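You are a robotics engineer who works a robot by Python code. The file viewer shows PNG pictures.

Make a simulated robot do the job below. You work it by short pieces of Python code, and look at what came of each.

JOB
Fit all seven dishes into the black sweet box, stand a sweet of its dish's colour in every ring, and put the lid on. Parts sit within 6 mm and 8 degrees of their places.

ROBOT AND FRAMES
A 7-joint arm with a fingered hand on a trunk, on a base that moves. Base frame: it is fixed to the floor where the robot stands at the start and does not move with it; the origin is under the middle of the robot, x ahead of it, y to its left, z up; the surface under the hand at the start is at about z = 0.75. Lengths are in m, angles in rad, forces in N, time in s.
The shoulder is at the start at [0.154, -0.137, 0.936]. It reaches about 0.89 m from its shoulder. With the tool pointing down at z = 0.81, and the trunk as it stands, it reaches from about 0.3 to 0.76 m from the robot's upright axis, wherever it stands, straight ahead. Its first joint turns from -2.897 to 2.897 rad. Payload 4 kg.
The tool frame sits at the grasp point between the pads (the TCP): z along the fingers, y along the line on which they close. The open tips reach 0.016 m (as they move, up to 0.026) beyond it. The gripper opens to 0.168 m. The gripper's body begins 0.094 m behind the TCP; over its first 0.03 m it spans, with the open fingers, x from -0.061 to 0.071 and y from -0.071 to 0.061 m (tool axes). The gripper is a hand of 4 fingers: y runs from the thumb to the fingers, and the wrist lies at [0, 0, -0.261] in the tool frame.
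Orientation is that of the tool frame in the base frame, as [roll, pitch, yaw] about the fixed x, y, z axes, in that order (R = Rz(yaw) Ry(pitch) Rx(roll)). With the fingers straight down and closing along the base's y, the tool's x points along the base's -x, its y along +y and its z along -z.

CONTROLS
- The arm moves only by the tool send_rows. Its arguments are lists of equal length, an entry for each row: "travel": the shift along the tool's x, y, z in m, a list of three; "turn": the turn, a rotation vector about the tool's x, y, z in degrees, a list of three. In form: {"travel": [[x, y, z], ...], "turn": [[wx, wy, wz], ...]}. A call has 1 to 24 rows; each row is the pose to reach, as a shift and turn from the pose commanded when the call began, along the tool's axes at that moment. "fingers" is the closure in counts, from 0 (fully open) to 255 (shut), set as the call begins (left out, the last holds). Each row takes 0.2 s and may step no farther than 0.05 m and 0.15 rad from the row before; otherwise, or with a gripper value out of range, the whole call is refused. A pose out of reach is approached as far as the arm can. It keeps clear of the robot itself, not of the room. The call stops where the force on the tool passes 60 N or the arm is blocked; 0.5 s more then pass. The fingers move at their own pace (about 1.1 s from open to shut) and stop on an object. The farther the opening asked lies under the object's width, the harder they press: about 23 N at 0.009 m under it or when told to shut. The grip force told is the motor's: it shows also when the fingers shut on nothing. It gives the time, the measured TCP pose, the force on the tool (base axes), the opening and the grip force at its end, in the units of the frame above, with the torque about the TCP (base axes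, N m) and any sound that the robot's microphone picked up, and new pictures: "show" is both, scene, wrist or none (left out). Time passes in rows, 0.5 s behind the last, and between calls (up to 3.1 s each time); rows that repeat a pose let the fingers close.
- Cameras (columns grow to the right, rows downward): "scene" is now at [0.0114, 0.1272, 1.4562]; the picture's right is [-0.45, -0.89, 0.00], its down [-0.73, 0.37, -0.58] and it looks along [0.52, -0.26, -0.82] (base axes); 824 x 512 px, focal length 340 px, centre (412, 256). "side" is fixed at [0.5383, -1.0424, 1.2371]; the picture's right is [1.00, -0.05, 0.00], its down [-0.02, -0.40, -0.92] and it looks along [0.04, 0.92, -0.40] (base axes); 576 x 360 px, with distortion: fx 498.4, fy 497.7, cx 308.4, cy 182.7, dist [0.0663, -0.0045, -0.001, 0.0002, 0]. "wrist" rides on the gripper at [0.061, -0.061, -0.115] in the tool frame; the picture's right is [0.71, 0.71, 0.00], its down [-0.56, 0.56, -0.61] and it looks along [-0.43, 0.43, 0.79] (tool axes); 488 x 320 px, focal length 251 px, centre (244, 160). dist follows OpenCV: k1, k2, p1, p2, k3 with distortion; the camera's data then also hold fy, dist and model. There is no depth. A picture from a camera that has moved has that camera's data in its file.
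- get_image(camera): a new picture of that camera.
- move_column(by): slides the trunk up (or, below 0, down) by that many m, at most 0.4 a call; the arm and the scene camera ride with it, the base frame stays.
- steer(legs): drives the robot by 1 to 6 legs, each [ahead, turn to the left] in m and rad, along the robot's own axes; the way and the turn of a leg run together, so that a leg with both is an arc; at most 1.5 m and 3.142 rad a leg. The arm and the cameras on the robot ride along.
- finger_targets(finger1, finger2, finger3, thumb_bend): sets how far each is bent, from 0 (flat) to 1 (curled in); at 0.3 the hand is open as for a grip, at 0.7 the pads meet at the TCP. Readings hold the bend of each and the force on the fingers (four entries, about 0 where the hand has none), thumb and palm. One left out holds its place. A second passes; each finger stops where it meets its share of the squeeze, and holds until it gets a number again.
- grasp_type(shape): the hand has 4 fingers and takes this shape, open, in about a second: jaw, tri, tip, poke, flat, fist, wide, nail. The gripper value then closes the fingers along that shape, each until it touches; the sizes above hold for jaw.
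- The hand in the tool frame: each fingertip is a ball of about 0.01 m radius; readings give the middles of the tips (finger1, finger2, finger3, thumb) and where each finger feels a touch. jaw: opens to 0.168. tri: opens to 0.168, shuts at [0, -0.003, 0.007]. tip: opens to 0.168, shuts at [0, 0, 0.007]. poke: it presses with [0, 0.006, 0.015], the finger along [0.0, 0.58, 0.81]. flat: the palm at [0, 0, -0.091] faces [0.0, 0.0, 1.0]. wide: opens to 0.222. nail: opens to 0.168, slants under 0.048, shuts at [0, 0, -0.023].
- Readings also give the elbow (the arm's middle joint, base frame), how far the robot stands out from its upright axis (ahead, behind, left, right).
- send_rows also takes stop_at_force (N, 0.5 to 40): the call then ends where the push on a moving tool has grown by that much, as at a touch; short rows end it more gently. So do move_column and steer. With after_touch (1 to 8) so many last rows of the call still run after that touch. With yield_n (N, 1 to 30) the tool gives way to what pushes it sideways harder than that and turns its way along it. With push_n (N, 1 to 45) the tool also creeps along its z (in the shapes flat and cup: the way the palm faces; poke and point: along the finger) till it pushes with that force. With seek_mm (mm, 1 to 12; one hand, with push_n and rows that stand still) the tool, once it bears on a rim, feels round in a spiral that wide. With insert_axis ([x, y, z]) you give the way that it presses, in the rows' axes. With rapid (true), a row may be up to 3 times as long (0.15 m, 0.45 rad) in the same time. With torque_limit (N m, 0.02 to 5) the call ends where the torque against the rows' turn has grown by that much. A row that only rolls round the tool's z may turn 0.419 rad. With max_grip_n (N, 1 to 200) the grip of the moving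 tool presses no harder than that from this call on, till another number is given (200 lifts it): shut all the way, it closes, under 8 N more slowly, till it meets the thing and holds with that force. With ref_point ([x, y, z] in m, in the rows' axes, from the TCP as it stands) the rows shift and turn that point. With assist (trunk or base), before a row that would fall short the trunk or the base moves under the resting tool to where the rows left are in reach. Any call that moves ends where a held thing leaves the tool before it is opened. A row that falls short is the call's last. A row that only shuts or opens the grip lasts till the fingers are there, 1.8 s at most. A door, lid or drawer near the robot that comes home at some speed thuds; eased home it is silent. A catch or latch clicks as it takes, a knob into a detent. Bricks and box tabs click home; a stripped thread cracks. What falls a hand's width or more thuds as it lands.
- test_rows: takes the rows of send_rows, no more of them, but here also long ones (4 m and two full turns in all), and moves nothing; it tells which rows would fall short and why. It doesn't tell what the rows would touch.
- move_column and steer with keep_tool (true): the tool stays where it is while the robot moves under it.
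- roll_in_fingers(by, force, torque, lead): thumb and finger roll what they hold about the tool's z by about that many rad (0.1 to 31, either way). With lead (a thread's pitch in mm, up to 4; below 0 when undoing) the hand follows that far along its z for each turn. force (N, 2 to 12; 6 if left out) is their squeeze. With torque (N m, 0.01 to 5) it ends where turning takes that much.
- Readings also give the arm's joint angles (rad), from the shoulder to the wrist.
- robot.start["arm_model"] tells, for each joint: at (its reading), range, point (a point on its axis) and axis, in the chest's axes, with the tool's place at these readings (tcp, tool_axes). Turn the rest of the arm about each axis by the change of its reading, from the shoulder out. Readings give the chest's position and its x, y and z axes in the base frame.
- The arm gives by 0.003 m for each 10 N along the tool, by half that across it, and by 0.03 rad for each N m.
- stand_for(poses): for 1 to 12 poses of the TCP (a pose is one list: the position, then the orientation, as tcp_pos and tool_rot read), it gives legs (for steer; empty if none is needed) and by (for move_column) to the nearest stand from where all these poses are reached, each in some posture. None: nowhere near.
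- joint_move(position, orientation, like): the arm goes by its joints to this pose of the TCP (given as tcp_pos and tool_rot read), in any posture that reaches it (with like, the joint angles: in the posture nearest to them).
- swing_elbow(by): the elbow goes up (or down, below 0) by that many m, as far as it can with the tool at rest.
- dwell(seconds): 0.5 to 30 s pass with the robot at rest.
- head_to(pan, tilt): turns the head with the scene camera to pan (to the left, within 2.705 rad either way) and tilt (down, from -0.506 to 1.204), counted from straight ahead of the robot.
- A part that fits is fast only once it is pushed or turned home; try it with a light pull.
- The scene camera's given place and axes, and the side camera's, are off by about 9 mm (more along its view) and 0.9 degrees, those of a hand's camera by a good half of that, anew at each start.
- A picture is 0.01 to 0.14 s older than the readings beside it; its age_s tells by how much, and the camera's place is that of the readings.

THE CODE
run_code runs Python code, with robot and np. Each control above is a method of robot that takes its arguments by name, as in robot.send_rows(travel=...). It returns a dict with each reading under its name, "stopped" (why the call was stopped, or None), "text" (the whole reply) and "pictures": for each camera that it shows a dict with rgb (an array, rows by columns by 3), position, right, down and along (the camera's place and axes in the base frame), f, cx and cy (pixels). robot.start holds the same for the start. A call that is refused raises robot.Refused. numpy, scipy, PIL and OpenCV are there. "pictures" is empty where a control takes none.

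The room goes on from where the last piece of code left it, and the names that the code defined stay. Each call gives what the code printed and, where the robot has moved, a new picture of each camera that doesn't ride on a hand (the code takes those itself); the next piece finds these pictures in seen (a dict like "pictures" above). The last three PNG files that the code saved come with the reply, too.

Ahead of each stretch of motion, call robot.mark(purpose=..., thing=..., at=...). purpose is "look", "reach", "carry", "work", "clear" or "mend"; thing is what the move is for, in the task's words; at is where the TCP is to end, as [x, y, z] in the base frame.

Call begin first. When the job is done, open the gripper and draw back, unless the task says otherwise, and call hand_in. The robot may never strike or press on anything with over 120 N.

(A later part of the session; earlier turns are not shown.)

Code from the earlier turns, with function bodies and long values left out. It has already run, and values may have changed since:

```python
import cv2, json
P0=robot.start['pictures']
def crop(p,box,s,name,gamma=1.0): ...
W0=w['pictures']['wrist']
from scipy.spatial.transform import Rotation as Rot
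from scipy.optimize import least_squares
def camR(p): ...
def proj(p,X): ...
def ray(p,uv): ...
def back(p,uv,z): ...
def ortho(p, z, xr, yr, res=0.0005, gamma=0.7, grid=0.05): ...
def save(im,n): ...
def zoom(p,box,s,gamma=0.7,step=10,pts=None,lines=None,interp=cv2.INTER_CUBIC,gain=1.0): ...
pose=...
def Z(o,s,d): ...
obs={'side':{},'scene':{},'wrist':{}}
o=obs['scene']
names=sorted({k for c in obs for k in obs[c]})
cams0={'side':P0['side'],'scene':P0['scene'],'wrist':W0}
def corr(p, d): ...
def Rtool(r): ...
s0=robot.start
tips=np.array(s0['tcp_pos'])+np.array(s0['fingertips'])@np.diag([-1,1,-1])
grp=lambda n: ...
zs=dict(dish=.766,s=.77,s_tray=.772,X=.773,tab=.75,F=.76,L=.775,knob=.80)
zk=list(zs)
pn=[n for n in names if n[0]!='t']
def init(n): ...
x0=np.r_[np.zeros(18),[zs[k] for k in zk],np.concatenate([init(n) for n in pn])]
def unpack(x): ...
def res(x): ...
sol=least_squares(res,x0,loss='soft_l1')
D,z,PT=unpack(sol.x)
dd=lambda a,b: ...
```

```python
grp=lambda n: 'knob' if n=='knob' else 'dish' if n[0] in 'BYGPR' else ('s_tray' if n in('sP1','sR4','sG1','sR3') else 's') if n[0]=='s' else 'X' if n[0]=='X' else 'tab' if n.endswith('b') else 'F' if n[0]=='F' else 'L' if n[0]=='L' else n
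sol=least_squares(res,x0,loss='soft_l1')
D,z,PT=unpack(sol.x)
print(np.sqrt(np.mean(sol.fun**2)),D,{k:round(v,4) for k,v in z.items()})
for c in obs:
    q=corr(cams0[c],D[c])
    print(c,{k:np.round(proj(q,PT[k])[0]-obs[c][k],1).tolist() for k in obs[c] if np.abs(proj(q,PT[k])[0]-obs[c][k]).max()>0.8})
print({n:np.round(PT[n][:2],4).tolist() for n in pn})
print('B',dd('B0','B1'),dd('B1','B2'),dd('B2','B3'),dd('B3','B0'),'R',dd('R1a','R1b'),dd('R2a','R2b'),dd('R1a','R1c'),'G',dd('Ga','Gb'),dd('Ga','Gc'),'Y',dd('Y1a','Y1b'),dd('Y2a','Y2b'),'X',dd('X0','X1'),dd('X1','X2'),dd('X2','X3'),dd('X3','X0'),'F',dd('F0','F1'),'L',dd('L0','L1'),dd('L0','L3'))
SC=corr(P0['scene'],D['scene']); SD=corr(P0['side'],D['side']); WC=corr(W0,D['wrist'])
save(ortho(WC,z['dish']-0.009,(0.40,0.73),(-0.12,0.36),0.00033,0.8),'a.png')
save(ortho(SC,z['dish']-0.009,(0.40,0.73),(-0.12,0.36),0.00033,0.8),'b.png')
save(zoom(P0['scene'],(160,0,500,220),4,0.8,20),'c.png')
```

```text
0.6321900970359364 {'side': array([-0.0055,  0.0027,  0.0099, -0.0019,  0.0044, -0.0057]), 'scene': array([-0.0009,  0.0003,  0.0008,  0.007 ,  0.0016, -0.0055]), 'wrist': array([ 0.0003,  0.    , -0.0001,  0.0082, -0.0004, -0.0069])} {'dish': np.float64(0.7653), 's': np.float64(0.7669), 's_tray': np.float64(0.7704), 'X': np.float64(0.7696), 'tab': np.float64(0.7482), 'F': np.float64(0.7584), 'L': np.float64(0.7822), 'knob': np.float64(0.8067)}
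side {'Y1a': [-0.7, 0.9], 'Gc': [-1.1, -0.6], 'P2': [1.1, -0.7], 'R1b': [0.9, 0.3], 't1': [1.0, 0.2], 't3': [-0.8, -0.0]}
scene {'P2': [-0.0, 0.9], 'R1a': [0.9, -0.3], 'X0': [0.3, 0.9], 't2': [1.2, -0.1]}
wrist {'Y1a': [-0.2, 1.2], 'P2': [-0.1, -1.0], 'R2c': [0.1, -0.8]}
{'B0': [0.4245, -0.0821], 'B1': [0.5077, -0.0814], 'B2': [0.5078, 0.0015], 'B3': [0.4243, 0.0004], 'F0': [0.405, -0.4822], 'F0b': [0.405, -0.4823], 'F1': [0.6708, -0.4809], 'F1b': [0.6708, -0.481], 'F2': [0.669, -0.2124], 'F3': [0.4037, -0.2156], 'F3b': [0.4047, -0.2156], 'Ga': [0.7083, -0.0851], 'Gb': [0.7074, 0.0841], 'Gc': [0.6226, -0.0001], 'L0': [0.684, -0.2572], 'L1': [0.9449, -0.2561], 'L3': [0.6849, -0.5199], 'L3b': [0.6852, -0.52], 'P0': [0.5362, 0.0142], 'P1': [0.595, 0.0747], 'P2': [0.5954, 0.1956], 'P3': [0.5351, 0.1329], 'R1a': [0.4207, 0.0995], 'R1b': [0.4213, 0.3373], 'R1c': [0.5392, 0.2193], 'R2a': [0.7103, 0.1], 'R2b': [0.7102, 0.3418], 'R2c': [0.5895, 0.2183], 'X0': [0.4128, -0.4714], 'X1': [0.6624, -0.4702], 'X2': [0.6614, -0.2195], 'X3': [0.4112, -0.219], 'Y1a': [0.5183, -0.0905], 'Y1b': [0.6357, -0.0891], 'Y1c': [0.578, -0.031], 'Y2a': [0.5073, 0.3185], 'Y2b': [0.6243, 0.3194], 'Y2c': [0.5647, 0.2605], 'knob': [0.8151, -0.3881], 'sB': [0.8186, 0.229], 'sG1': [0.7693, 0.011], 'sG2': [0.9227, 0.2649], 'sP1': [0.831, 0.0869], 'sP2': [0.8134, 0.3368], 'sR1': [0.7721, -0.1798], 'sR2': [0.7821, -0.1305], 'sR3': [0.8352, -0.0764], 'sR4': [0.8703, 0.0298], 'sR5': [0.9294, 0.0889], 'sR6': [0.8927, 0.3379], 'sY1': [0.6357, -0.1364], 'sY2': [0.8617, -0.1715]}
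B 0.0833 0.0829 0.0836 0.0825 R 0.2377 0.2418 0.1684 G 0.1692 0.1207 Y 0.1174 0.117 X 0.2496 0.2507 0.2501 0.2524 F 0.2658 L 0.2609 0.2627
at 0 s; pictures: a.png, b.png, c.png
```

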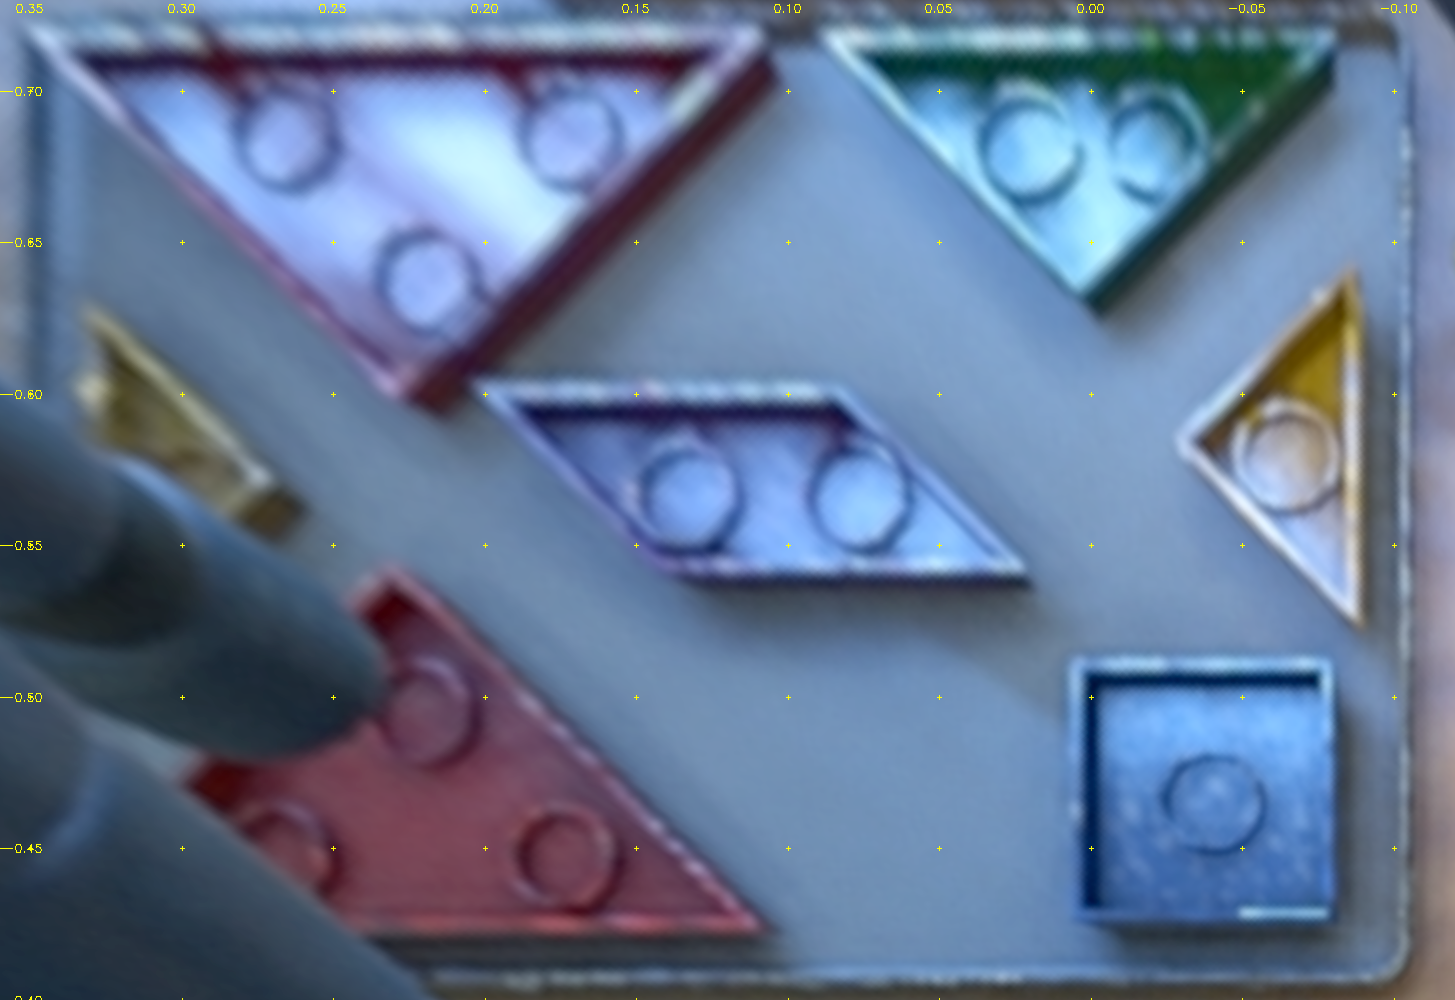

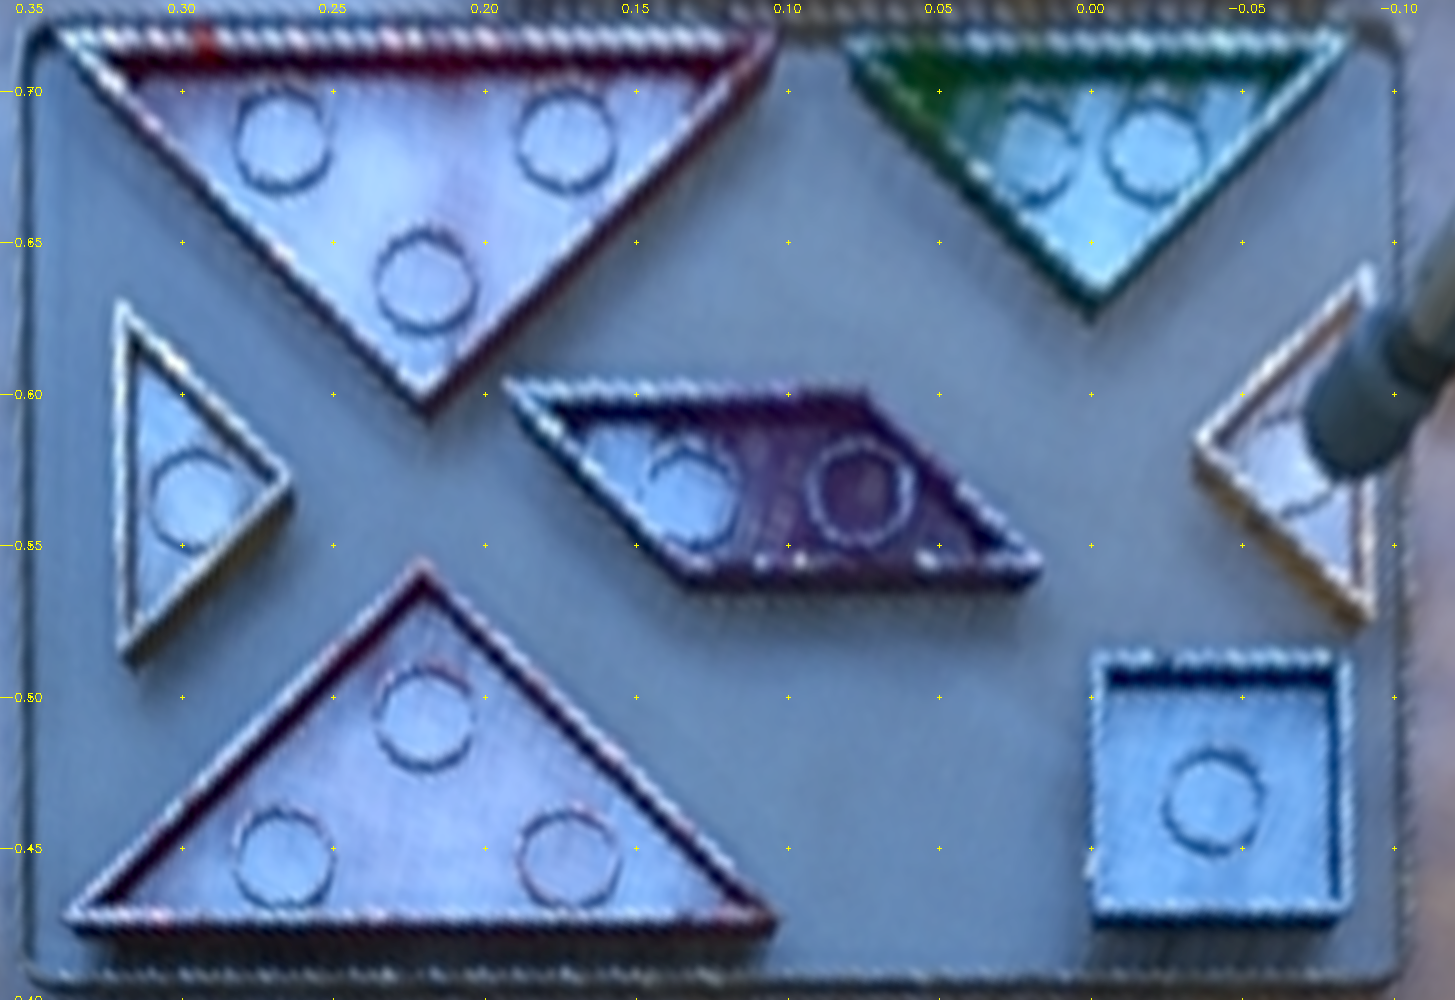

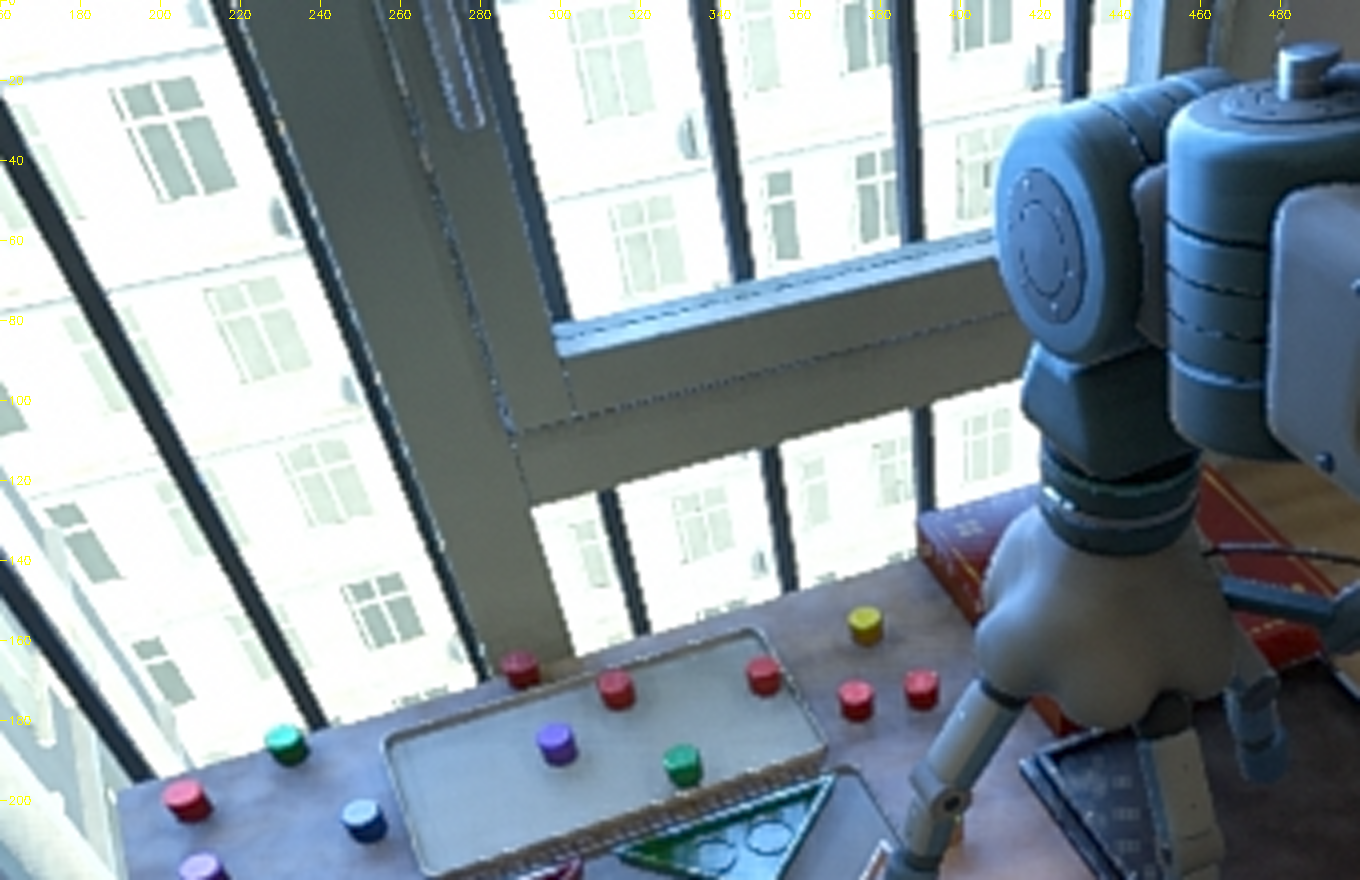

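```python
from scipy.spatial.transform import Slerp
R0=np.diag([-1.,1,-1])
def Rz(a): return Rot.from_euler('z',a).as_matrix()
def Rphi(deg): return Rz(np.radians(deg))@R0
class S: pass
S.p=np.array([0.3968,-0.1104,0.9998]); S.R=R0.copy(); S.last=robot.start; S.log=[]; S.phi=0.0
def cnt(w): return int(round(np.clip(255*(1-w/0.168),0,255)))
def path(wps,rnd=0.03,vmax=0.046,wmax=0.14,acc=0.016,v0=0.012,v1=0.006):
    # wps: list of (xyz, phi_deg); rounded corners, eased speed
    P=[np.r_[S.p,np.radians(S.phi)]]+[np.r_[w[0],np.radians(w[1])] for w in wps]
    pts=[P[0]]
    for i in range(1,len(P)-1):
        a,b,c=P[i-1],P[i],P[i+1]
        la=np.linalg.norm((b-a)[:3]); lc=np.linalg.norm((c-b)[:3])
        r=wps[i-1][2] if len(wps[i-1])>2 else rnd
        s=b+(a-b)*min(r/max(la,1e-9),.5); e=b+(c-b)*min(r/max(lc,1e-9),.5)
        for t in np.linspace(0,1,12): pts.append((1-t)**2*s+2*t*(1-t)*b+t*t*e)
    pts.append(P[-1]); pts=np.array(pts)
    d=np.diff(pts,axis=0); c=np.maximum(np.linalg.norm(d[:,:3],axis=1),np.abs(d[:,3])*vmax/wmax)+1e-9
    s=np.r_[0,np.cumsum(c)]; L=s[-1]
    for n in range(1,200):
        k=np.arange(n); v=np.minimum(np.minimum(v0+acc*k,v1+acc*(n-1-k)),vmax)
        if v.sum()>=L: break
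    u=np.cumsum(v)/v.sum()*L
    return np.stack([np.interp(u,s,pts[:,j]) for j in range(4)],1)
def rows(Q):
    tr=[(S.R.T@(q[:3]-S.p)).tolist() for q in Q]
    tu=[[0,0,-(np.degrees(q[3])-S.phi)] for q in Q]
    return tr,tu
def phi_of(r):
    M=Rtool(r)@R0.T; a=np.degrees(np.arctan2(M[1,0],M[0,0]))
    return a+360*round((S.phi-a)/360)
def brief(r):
    print('t',r['clock'],'stop',r['stopped'],'tcp',r['tcp_pos'],'err mm',np.round((np.array(r['tcp_pos'])-S.p)*1000,1),'phi %.2f/%.2f'%(phi_of(r),S.phi),'tilt',np.round(np.degrees(Rtool(r)[:2,2]),2),'F',r['force'],'w',r['gripper_width'],'gf',r['gripper_force'],'ff',r['finger forces'])
def send(Q,quiet=False,**kw):
    Q=np.array(Q); r=None
    for i in range(0,len(Q),24):
        q=Q[i:i+24]; tr,tu=rows(q)
        r=robot.send_rows(travel=tr,turn=tu,**kw)
        if r['stopped']:
            S.p=np.array(r['tcp_pos'],float); S.phi=float(np.degrees(q[-1,3])) if np.ptp(np.r_[q[:,3],np.radians(S.phi)])<1e-6 else phi_of(r); S.R=Rphi(S.phi); break
        S.p=q[-1,:3].copy(); S.phi=float(np.degrees(q[-1,3])); S.R=Rphi(S.phi)
    S.last=r; S.log.append((S.p.copy(),S.phi,{k:v for k,v in r.items() if k!='pictures'}))
    if not quiet: brief(r)
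    return r
def test(Q):
    tr,tu=rows(np.array(Q)[-24:]); print(robot.test_rows(travel=tr,turn=tu)['text'])
VW=[dict(p=W0,r=robot.start,cmd=(S.p.copy(),0.0),tag='start')]
def snap(tag):
    p=robot.get_image(camera='wrist')['pictures']['wrist']
    VW.append(dict(p=p,r=S.last,cmd=(S.p.copy(),S.phi),tag=tag)); return p
Q=path([([0.477,0.219,0.90],-90,0.06),([0.477,0.219,0.835],-90)])
print(len(Q)); test(Q)
test([[0.537,-0.41,0.78,0],[0.61,-0.345,0.78,0],[0.655,0.22,0.77,0],[0.70,0,0.77,0],[0.6,-0.24,0.77,-1.57],[0.445,-0.375,0.77,0]])
```

```text
15
every row is in reach
fingertips at the last pose, as now bent (base frame): [[0.477, 0.312, 0.828], [0.57, 0.219, 0.828], [0.477, 0.126, 0.828], [0.384, 0.219, 0.828]]
every row is in reach
fingertips at the last pose, as now bent (base frame): [[0.352, -0.375, 0.763], [0.445, -0.282, 0.763], [0.538, -0.375, 0.763], [0.445, -0.468, 0.763]]
at 0 s; pictures: scene, side
```

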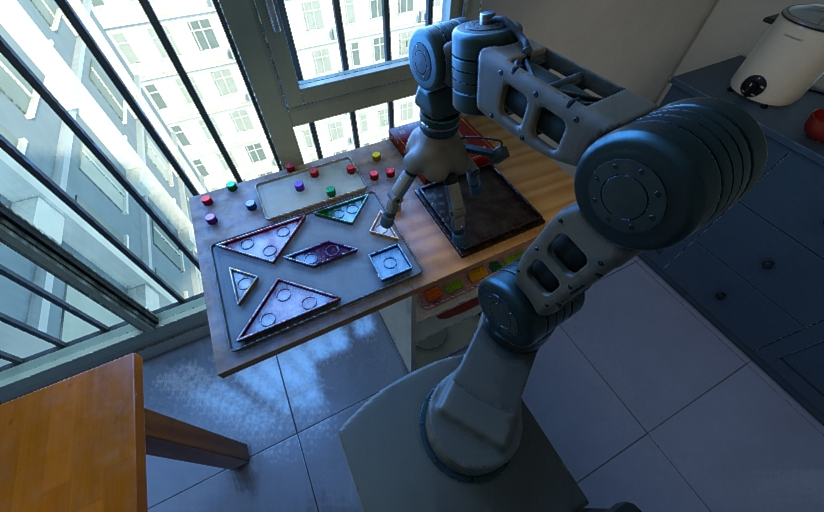

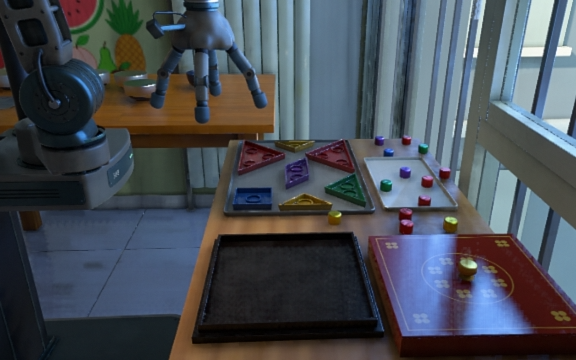

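```python
robot.mark(purpose='reach',thing='near large red dish',at=[0.477,0.219,0.835])
r=send(Q); p=snap('R1 pre')
print(r['text'])
save(zoom(p,(0,0,488,320),3,0.8,20),'a.png')
```

```text
t 3.5 stop None tcp [0.4782, 0.2188, 0.8335] err mm [ 1.2 -0.2 -1.5] phi -90.10/-90.00 tilt [ 0.21 -0.11] F [0.3, 0.3, -0.4] w 0.1681 gf 0.1 ff [0.0, 0.0, 0.0, 0.1, 0.0, 0.1]
clock: 3.5
tcp_pos: [0.4782, 0.2188, 0.8335]
tool_rot: [3.138, 0.002, 1.569]
force: [0.3, 0.3, -0.4]
moment: [0.04, 0.01, 0.02]
gripper_width: 0.1681
gripper_force: 0.1
shape: jaw
bend: [0.3, 0.3, 0.3, 0.3]
finger forces: [0.0, 0.0, 0.0, 0.1, 0.0, 0.1]
fingertips: [[0.0931, -0.0005, 0.0074], [-0.0001, 0.093, 0.0072], [-0.0931, 0.0003, 0.0069], [0.0005, -0.0928, 0.0072]]
joint angles: [0.171, -0.946, 0.309, 1.974, 0.007, 0.859, 0.77]
elbow: [0.3062, 0.0509, 1.2557]
joints allow a turn about the tool's z of: [2.269, -3.84]
trunk travel left (down, up): [-0.5, 0.09]
robot x, y, heading: [-0.0001, 0.001, 0.0]
stands out: [0.583, 0.255, 0.323, 0.267]
chest position: [-0.0012, 0.0003, 1.0155]
chest axes: [[1.0, 0.0, -0.0001], [0.0, 1.0, 0.0004], [0.0001, -0.0004, 1.0]]
head pan, tilt: [-0.466, 0.955]
at 4 s; pictures: scene, side, a.png
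```

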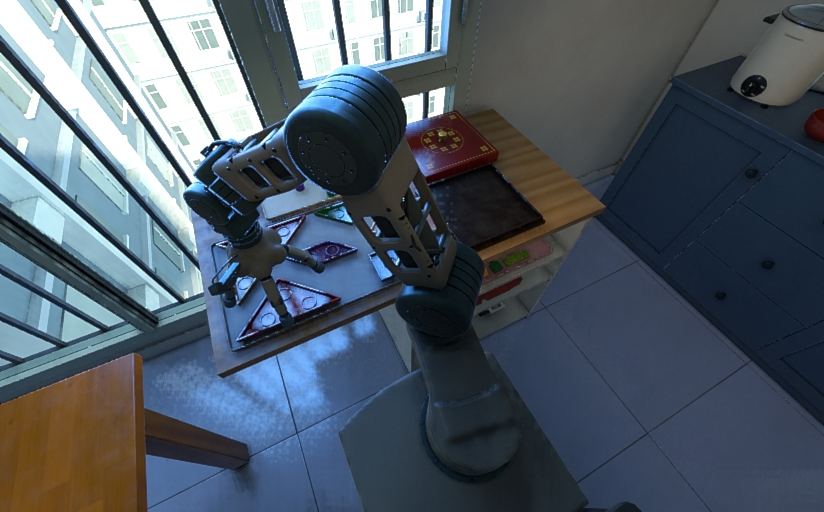

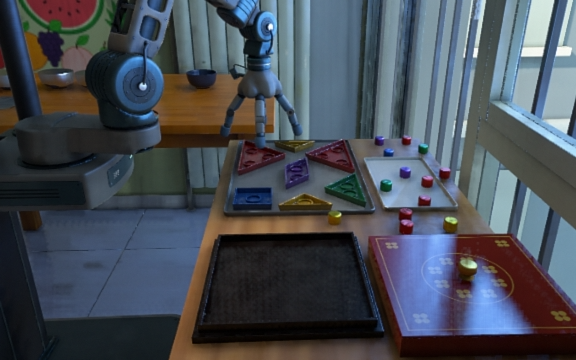

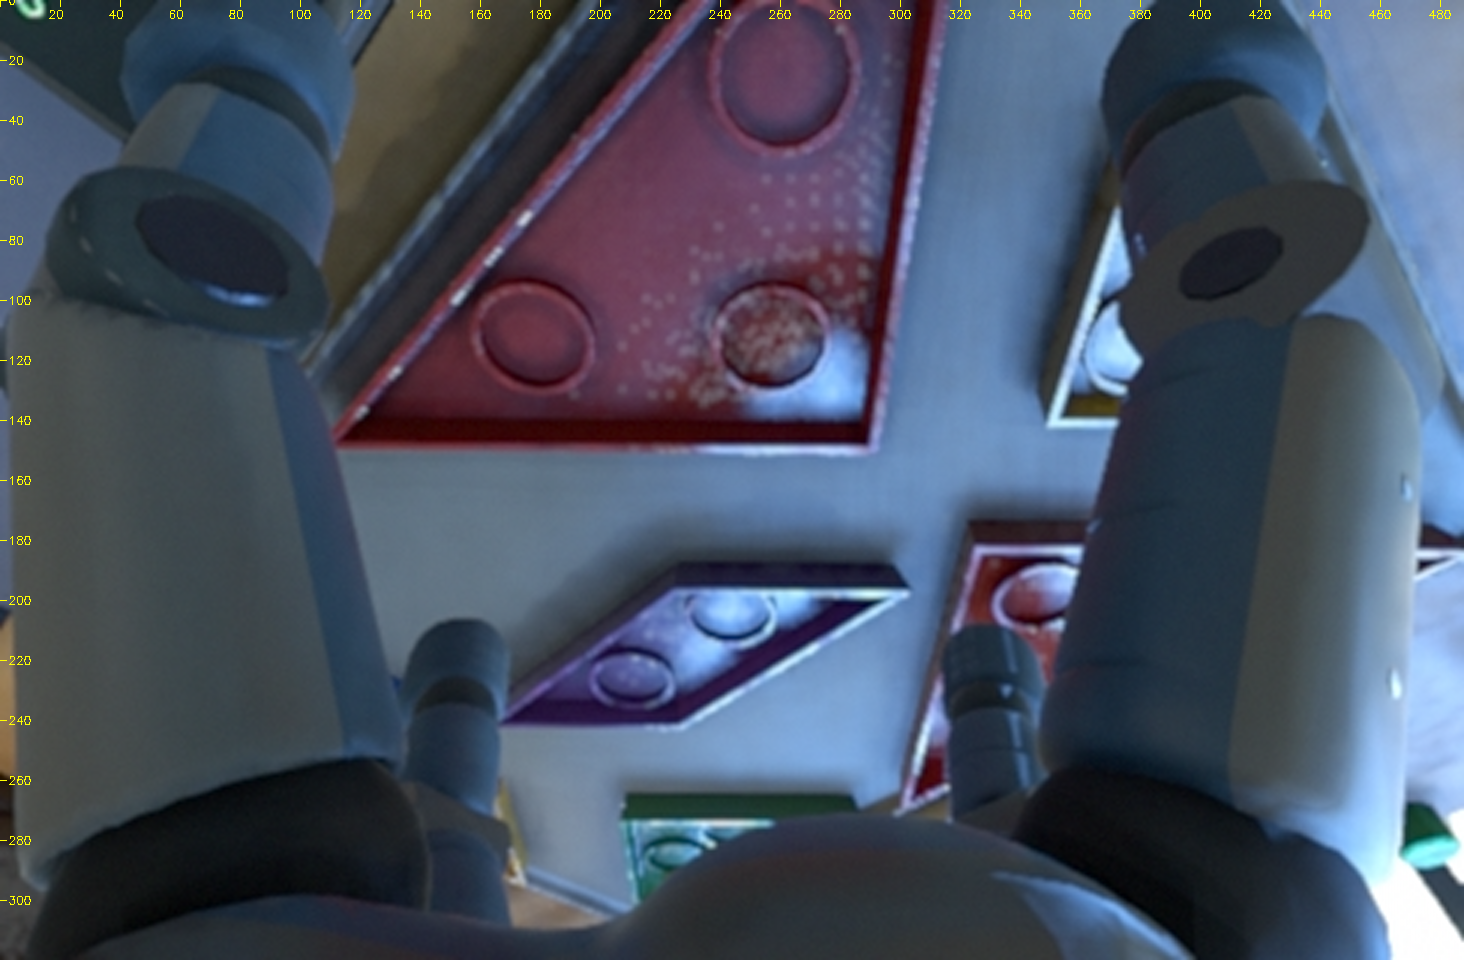

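```python
from scipy.ndimage import map_coordinates, gaussian_filter
NOM=dict(L=np.array([[-2,0],[2,0],[0,2.]]),M=np.array([[-1,0],[1,0],[0,1.]])*2**.5,S=np.array([[-1,0],[1,0],[0,1.]]),
         Q=np.array([[-1,-1],[1,-1],[1,1],[-1,1.]])*.5**.5,P=np.array([[-1.5,.5],[-.5,-.5],[1.5,-.5],[.5,.5]]))
KIND=dict(R1='L',R2='L',G='M',Y1='S',Y2='S',B='Q',P='P')
def inset(V,g):
    n=len(V); out=[]
    for i in range(n):
        a,b,c=V[i-1],V[i],V[(i+1)%n]
        d1=(b-a)/np.linalg.norm(b-a); d2=(c-b)/np.linalg.norm(c-b)
        n1=np.array([-d1[1],d1[0]]); n2=np.array([-d2[1],d2[0]])
        out.append(b+g*(n1+n2)/(1+n1@n2))
    return np.array(out)
def rot2(a): return np.array([[np.cos(a),-np.sin(a)],[np.sin(a),np.cos(a)]])
TH={} ; PRI={}
def par(n,v,s=None):
    TH[n]=np.atleast_1d(np.array(v,float)); PRI[n]=(TH[n].copy(),np.broadcast_to(np.array(1.0 if s is None else s,float),TH[n].shape))
par('u',.0608,.002);par('g',.0012,.002);par('t',.0028,.001);par('H',.014,.003);par('fl',.002,.001);par('ztray',.7513,.004)
d2r=np.radians
par('R1',[.4197,.2185,d2r(-90)]);par('R2',[.7115,.2205,d2r(90)]);par('G',[.709,-.0004,d2r(90)]);par('Y1',[.577,-.091,0]);par('Y2',[.5655,.320,d2r(180)]);par('B',[.466,-.0404,0]);par('P',[.5653,.1043,d2r(90)])
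par('box',[.537,-.3450,d2r(.3)]);par('bo',.2505,.003);par('bt',.0035,.002);par('bz',.7696,.004);par('fo',.266,.003);par('fz',.7584,.004)
par('c_side',np.zeros(6),[.005,.005,.007,.009,.009,.009]);par('c_scene',np.zeros(6),[.005,.005,.007,.009,.009,.009]);par('c_wrist',np.zeros(6),np.array([.005,.005,.007,.009,.009,.009])*.6)
for c in D: TH['c_'+c]=D[c].copy()
def prism_edges(Vo,Vi,z0,zf,z1,tag):
    E=[]; n=len(Vo)
    for i in range(n):
        j=(i+1)%n; d=Vo[j]-Vo[i]; nr=np.r_[d[1],-d[0],0]/np.linalg.norm(d)
        E.append((tag+'ot%d'%i,np.r_[Vo[i],z1],np.r_[Vo[j],z1],None))
        if z0 is not None: E.append((tag+'ob%d'%i,np.r_[Vo[i],z0],np.r_[Vo[j],z0],nr))
        if Vi is not None:
            E.append((tag+'it%d'%i,np.r_[Vi[i],z1],np.r_[Vi[j],z1],None))
            if zf is not None: E.append((tag+'ib%d'%i,np.r_[Vi[i],zf],np.r_[Vi[j],zf],-nr))
    return E
SQ=np.array([[-.5,-.5],[.5,-.5],[.5,.5],[-.5,.5]])
def edges(o,T):
    # o: name of a pose; 'R1' on the tray, 'R1@b' in the box, 'R1@h' free 6-dof pose
    q=T[o]
    if o=='box':
        E=prism_edges(SQ*T['bo'],SQ*(T['bo']-2*T['bt']),T['fz'][0],T['fz'][0],T['bz'][0],'r')+prism_edges(SQ*T['fo'],None,T['fz'][0]-.0102,None,T['fz'][0],'f')
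    elif o.startswith('lid'):
        E=prism_edges(SQ*T['lo'],None,0,None,T['lH'][0],'')
    else:
        V=NOM[KIND[o.split('@')[0]]]*T['u']
        E=prism_edges(inset(V,T['g'][0]),inset(V,T['g'][0]+T['t'][0]),0,T['fl'][0],T['H'][0],'')
    R,t=pose(o,T)
    return [(n,R@a+t,R@b+t,None if nr is None else R@nr) for n,a,b,nr in E]
def pose(o,T):
    q=T[o]
    if len(q)==6: return Rot.from_rotvec([q[4],q[5],0]).as_matrix()@Rz(q[2]),np.r_[q[:2],q[3]]
    z=0 if o=='box' else T['fz'][0]-.0102 if o=='lid' else T['fz'][0] if o.endswith('@b') else T['ztray'][0]
    return Rz(q[2]),np.r_[q[:2],z]
def cam(v,T=None):
    T=T or TH
    return corr(v['p'],T[v['c']]+(T[v['n']] if v.get('n') else 0))
def finger_pts(r):
    out=[]
    for tip,b,d in zip(r['fingertips'],r['bend'],[(1,0),(0,1),(-1,0),(0,-1)]):
        tip=np.array(tip); d=np.r_[d,0.]; a=d2r(-19+(b-.3)/.4*54)
        kn=tip+.053*(np.sin(a)*d-np.cos(a)*np.array([0,0,1])); base=.04*d+[0,0,-.105]
        for s in np.linspace(0,1,10): out.append((tip+(kn-tip)*s,.0140 if s<.3 else .0125)); out.append((base+(kn-base)*s,.0135))
    return out
def hand_mask(v):
    c=cam(v); h,w=c['rgb'].shape[:2]; m=np.zeros((h,w),bool)
    uu,vv=np.meshgrid(np.arange(w)+.5,np.arange(h)+.5); d=ray(c,np.stack([uu.ravel(),vv.ravel()],1))
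    R=Rtool(v['r']); t=np.array(v['r']['tcp_pos'])
    sp=finger_pts(v['r'])
    if v['c']!='c_wrist': sp+=[(np.array([0,0,-zz]),.062) for zz in (.13,.17,.22,.27)]+[(np.array([.061,-.061,-.12]),.025)]
    for X,rad in sp:
        e=R@X+t-c['position']; al=d@e
        m|=((e@e-al**2<rad**2)&(al>0)).reshape(h,w)
    if v['c']=='c_wrist': m[268:]=True; m[250:,:140]=True; m[250:,335:]=True
    return m
def addview(p,r,c,objs,tag,noise=True):
    v=dict(p=p,r=r,c=c,objs=list(objs),tag=tag,cmd=(S.p.copy(),S.phi))
    if c=='c_wrist' and noise: v['n']='n%d'%len(V); par(v['n'],np.zeros(6),[.0006]*3+[.002]*3)
    v['img']=gaussian_filter(p['rgb'].astype(float),(.5,.5,0)); v['mask']=hand_mask(v); V.append(v); return v
def measure(v,win=1.5,seg=12,objs=None,minlen=2.2):
    c=cam(v); M=[]; h,w=v['mask'].shape
    for o in (objs or v['objs']):
        E=edges(o,TH)
        for k,(n,a,b,nr) in enumerate(E):
            if nr is not None:
                e=c['position']-(a+b)/2
                if nr@e/np.linalg.norm(e)<.22: continue
            if min((a-c['position'])@c['along'],(b-c['position'])@c['along'])<.02: continue
            L=np.linalg.norm(b-a); pl=np.linalg.norm(np.diff(proj(c,[a,b]),axis=0)); m=min(.012/L,.2)
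            ns=int(np.clip(pl*(1-2*m)/seg,1,14)); ss=np.linspace(m,1-m,ns+1)
            for s0,s1 in zip(ss[:-1],ss[1:]):
                s=np.linspace(s0,s1,12); uv=proj(c,a+s[:,None]*(b-a))
                if uv.min()<4 or uv[:,0].max()>w-4 or uv[:,1].max()>h-4 or v['mask'][uv[:,1].astype(int),uv[:,0].astype(int)].any(): continue
                d=uv[-1]-uv[0]; d/=np.linalg.norm(d); nn=np.array([-d[1],d[0]])
                of=np.arange(-win-.75,win+.76,.125); G=uv[None]+of[:,None,None]*nn-.5
                pr=np.stack([map_coordinates(v['img'][...,ch],[G[...,1],G[...,0]],order=1).mean(1) for ch in range(3)],1)
                g=np.linalg.norm(pr[8:]-pr[:-8],axis=1); oo=of[4:-4]
                g=np.convolve(np.r_[g[0],g,g[-1]],[1/3]*3,'valid')
                pk=[i for i in range(1,len(g)-1) if g[i]>=g[i-1] and g[i]>g[i+1] and g[i]>7]
                if not pk: continue
                i=max(pk,key=lambda i:np.sqrt(g[i])*np.exp(-(oo[i]/win)**2))
                x=oo[i]+.125*.5*(g[i-1]-g[i+1])/(g[i-1]-2*g[i]+g[i+1]-1e-9)
                sm=(s0+s1)/2
                M.append((o,k,sm,proj(c,a+sm*(b-a))[0]+x*nn,nn,min(g[i]/25,1)**.5*(.6 if n[-3:-1] in('ob','ib') else 1),n))
    if objs: v['M']=[m for m in v.get('M',[]) if m[0] not in objs]+M
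    else: v['M']=M
def vres(v,T,EC):
    if not v.get('M'): return np.zeros(0)
    for o in {m[0] for m in v['M']}:
        if o not in EC: EC[o]=edges(o,T)
    X=np.array([EC[m[0]][m[1]][1]*(1-m[2])+EC[m[0]][m[1]][2]*m[2] for m in v['M']])
    e=((proj(cam(v,T),X)-np.array([m[3] for m in v['M']]))*np.array([m[4] for m in v['M']])).sum(1)
    return e*np.array([m[5] for m in v['M']])/.4
def fit(keys,views,extra=None,show=True):
    keys=list(keys); sz=np.cumsum([0]+[len(TH[k]) for k in keys])
    def un(x):
        T=dict(TH); T.update({k:x[sz[i]:sz[i+1]] for i,k in enumerate(keys)}); return T
    def f(x):
        T=un(x); EC={}; e=np.concatenate([vres(v,T,EC) for v in views])
        e=np.sign(e)*np.sqrt(2*np.log1p(e*e/2))
        return np.concatenate([e]+[(T[k]-PRI[k][0])/PRI[k][1] for k in keys]+([extra(T)] if extra else []))
    s=least_squares(f,np.concatenate([TH[k] for k in keys]),x_scale=.001,max_nfev=15)
    TH.update(un(s.x)); sd=np.sqrt(np.diag(np.linalg.inv(s.jac.T@s.jac)))
    if show:
        print('rms',np.sqrt(np.mean(s.fun**2)).round(3),'n',len(s.fun))
        for i,k in enumerate(keys):
            if k[0]!='n': print(' ',k,TH[k],'sd',sd[sz[i]:sz[i+1]])
def overlay(v,box=None,s=3,objs=None,gamma=.8,meas=True,gain=1,which=('ot','it')):
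    c=cam(v); h,w=v['mask'].shape; box=box or (0,0,w,h)
    L=[]
    for o in (objs or v['objs']):
        for n,a,b,nr in edges(o,TH):
            if n[-3:-1] in which or (nr is not None and nr@(c['position']-a)>0 and 'b' in which):
                X=a+np.linspace(0,1,12)[:,None]*(b-a); X=X[(X-c['position'])@c['along']>.02]
                if len(X)>1: L.append(proj(c,X))
    im=zoom(c,box,s,gamma,20,lines=L,gain=gain)
    if meas:
        for m in v.get('M',[]): cv2.circle(im,tuple(((m[3]-box[:2])*s).astype(int).tolist()),2,(255,255,0),-1)
    return im
V=[]; DI=list(KIND)
v0=addview(W0,robot.start,'c_wrist',['R1','R2','G','Y1','B','P'],'start'); v0['cmd']=VW[0]['cmd']
v1=addview(VW[1]['p'],VW[1]['r'],'c_wrist',['R1','R2','G','Y2','P'],'R1 pre')
v2=addview(P0['side'],robot.start,'c_side',DI+['box'],'side0')
v3=addview(P0['scene'],robot.start,'c_scene',DI+['box'],'scene0')
im=overlay(v1,meas=False); im[np.kron(v1['mask'],np.ones((3,3)))>0]//=2; save(im,'a.png')
```

```text
at 4 s; pictures: a.png
```

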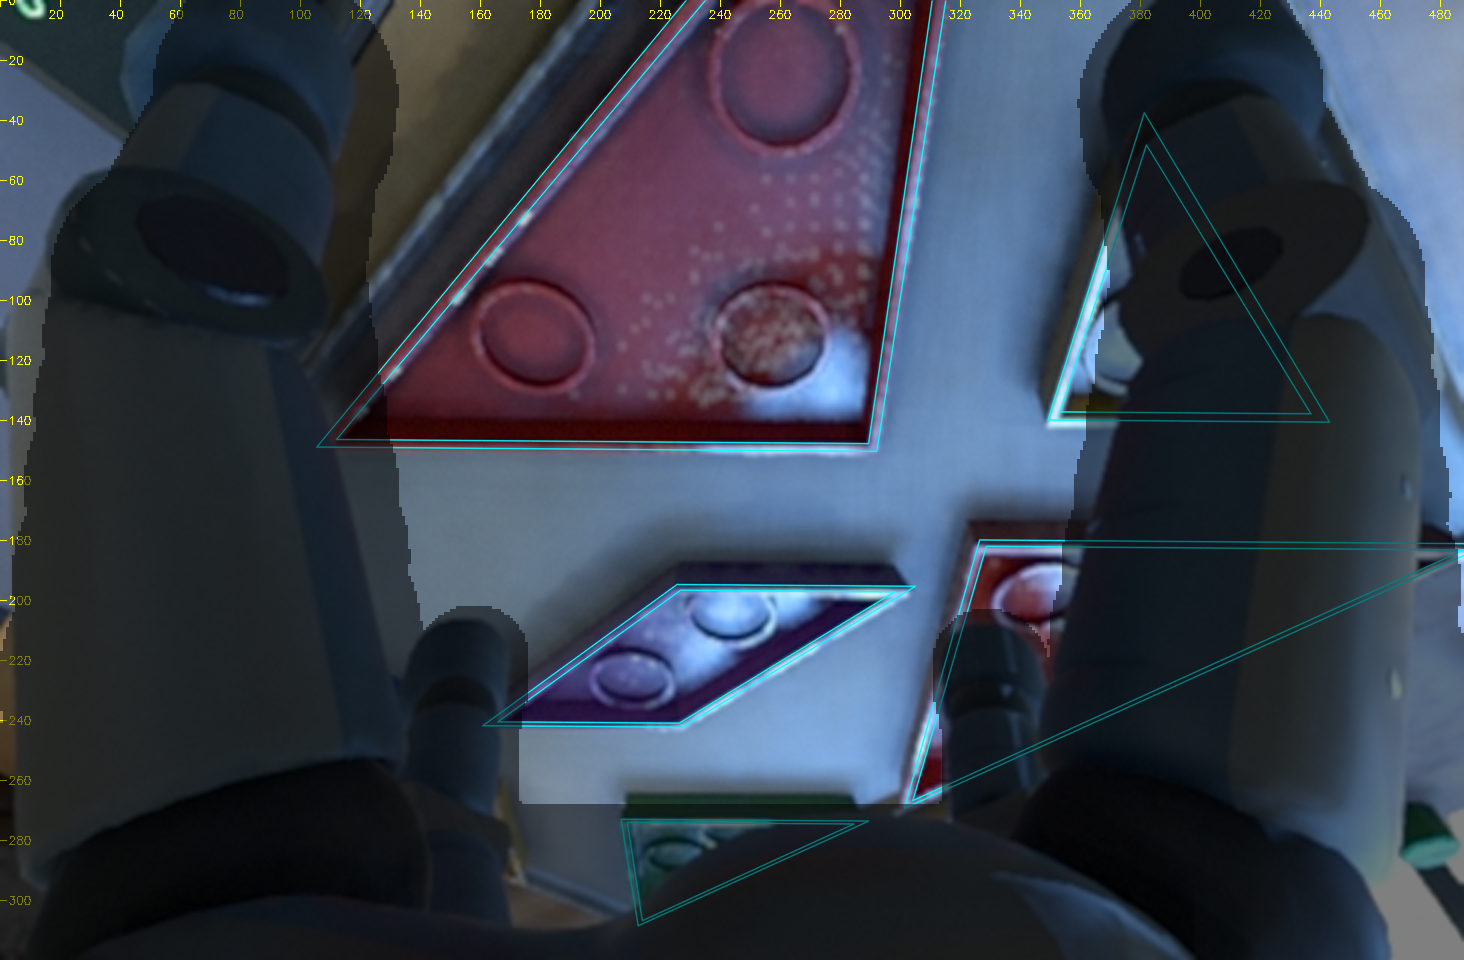

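```python
keys=['u','g','t','H','fl','ztray','c_side','c_scene','c_wrist','n0','n1','box','bo','bt','bz','fo','fz']+DI
def tipres(T):
    e=[]
    for c,v in(('side',v2),('scene',v3)):
        ks=[k for k in obs[c] if k[0]=='t']
        e.append(((proj(cam(v,T),[PT[k] for k in ks])-np.array([obs[c][k] for k in ks]))/1.0).ravel())
    return np.concatenate(e)
for it,wn in enumerate([1.5,1.2,1.0]):
    for v in V: measure(v,wn)
    fit(keys,V,tipres,show=it==2)
save(overlay(v1,(100,0,400,280),5,which=('ot','it','b')),'a.png')
save(overlay(v2,(185,130,395,350),6,gamma=.55,which=('ot','it','b')),'b.png')
save(overlay(v0,(115,50,365,280),5),'c.png')
```

```text
rms 0.749 n 716
  u [0.0608] sd [0.0005]
  g [0.0015] sd [0.0003]
  t [0.0023] sd [0.0001]
  H [0.0128] sd [0.0003]
  fl [0.0011] sd [0.0004]
  ztray [0.7515] sd [0.001]
  c_side [-0.0058  0.0022  0.0123 -0.0021  0.0041 -0.0066] sd [0.0029 0.0013 0.0032 0.001  0.0026 0.0018]
  c_scene [-0.0018 -0.0008  0.0015  0.0064  0.0028 -0.0058] sd [0.002  0.0019 0.0022 0.0023 0.0023 0.0022]
  c_wrist [-0.0001 -0.004   0.0016 -0.0013  0.001  -0.0031] sd [0.0012 0.001  0.0011 0.002  0.0028 0.0027]
  box [ 0.5369 -0.3457  0.0051] sd [0.0011 0.0012 0.0032]
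  bo [0.2507] sd [0.0008]
  bt [0.0052] sd [0.0003]
  bz [0.7715] sd [0.001]
  fo [0.267] sd [0.0009]
  fz [0.7569] sd [0.001]
  R1 [ 0.4194  0.2192 -1.5723] sd [0.001  0.0011 0.0033]
  R2 [0.711  0.2191 1.5685] sd [0.0013 0.0012 0.0042]
  G [ 0.7081 -0.0006  1.5668] sd [0.0011 0.0009 0.0077]
  Y1 [ 0.5769 -0.0915 -0.0202] sd [0.0009 0.0007 0.0141]
  Y2 [0.5645 0.3201 3.144 ] sd [0.0013 0.0014 0.0128]
  B [ 0.4656 -0.0403  0.0079] sd [0.0007 0.0007 0.0131]
  P [0.5652 0.1037 1.5775] sd [0.0008 0.0009 0.005 ]
at 4 s; pictures: a.png, b.png, c.png
```

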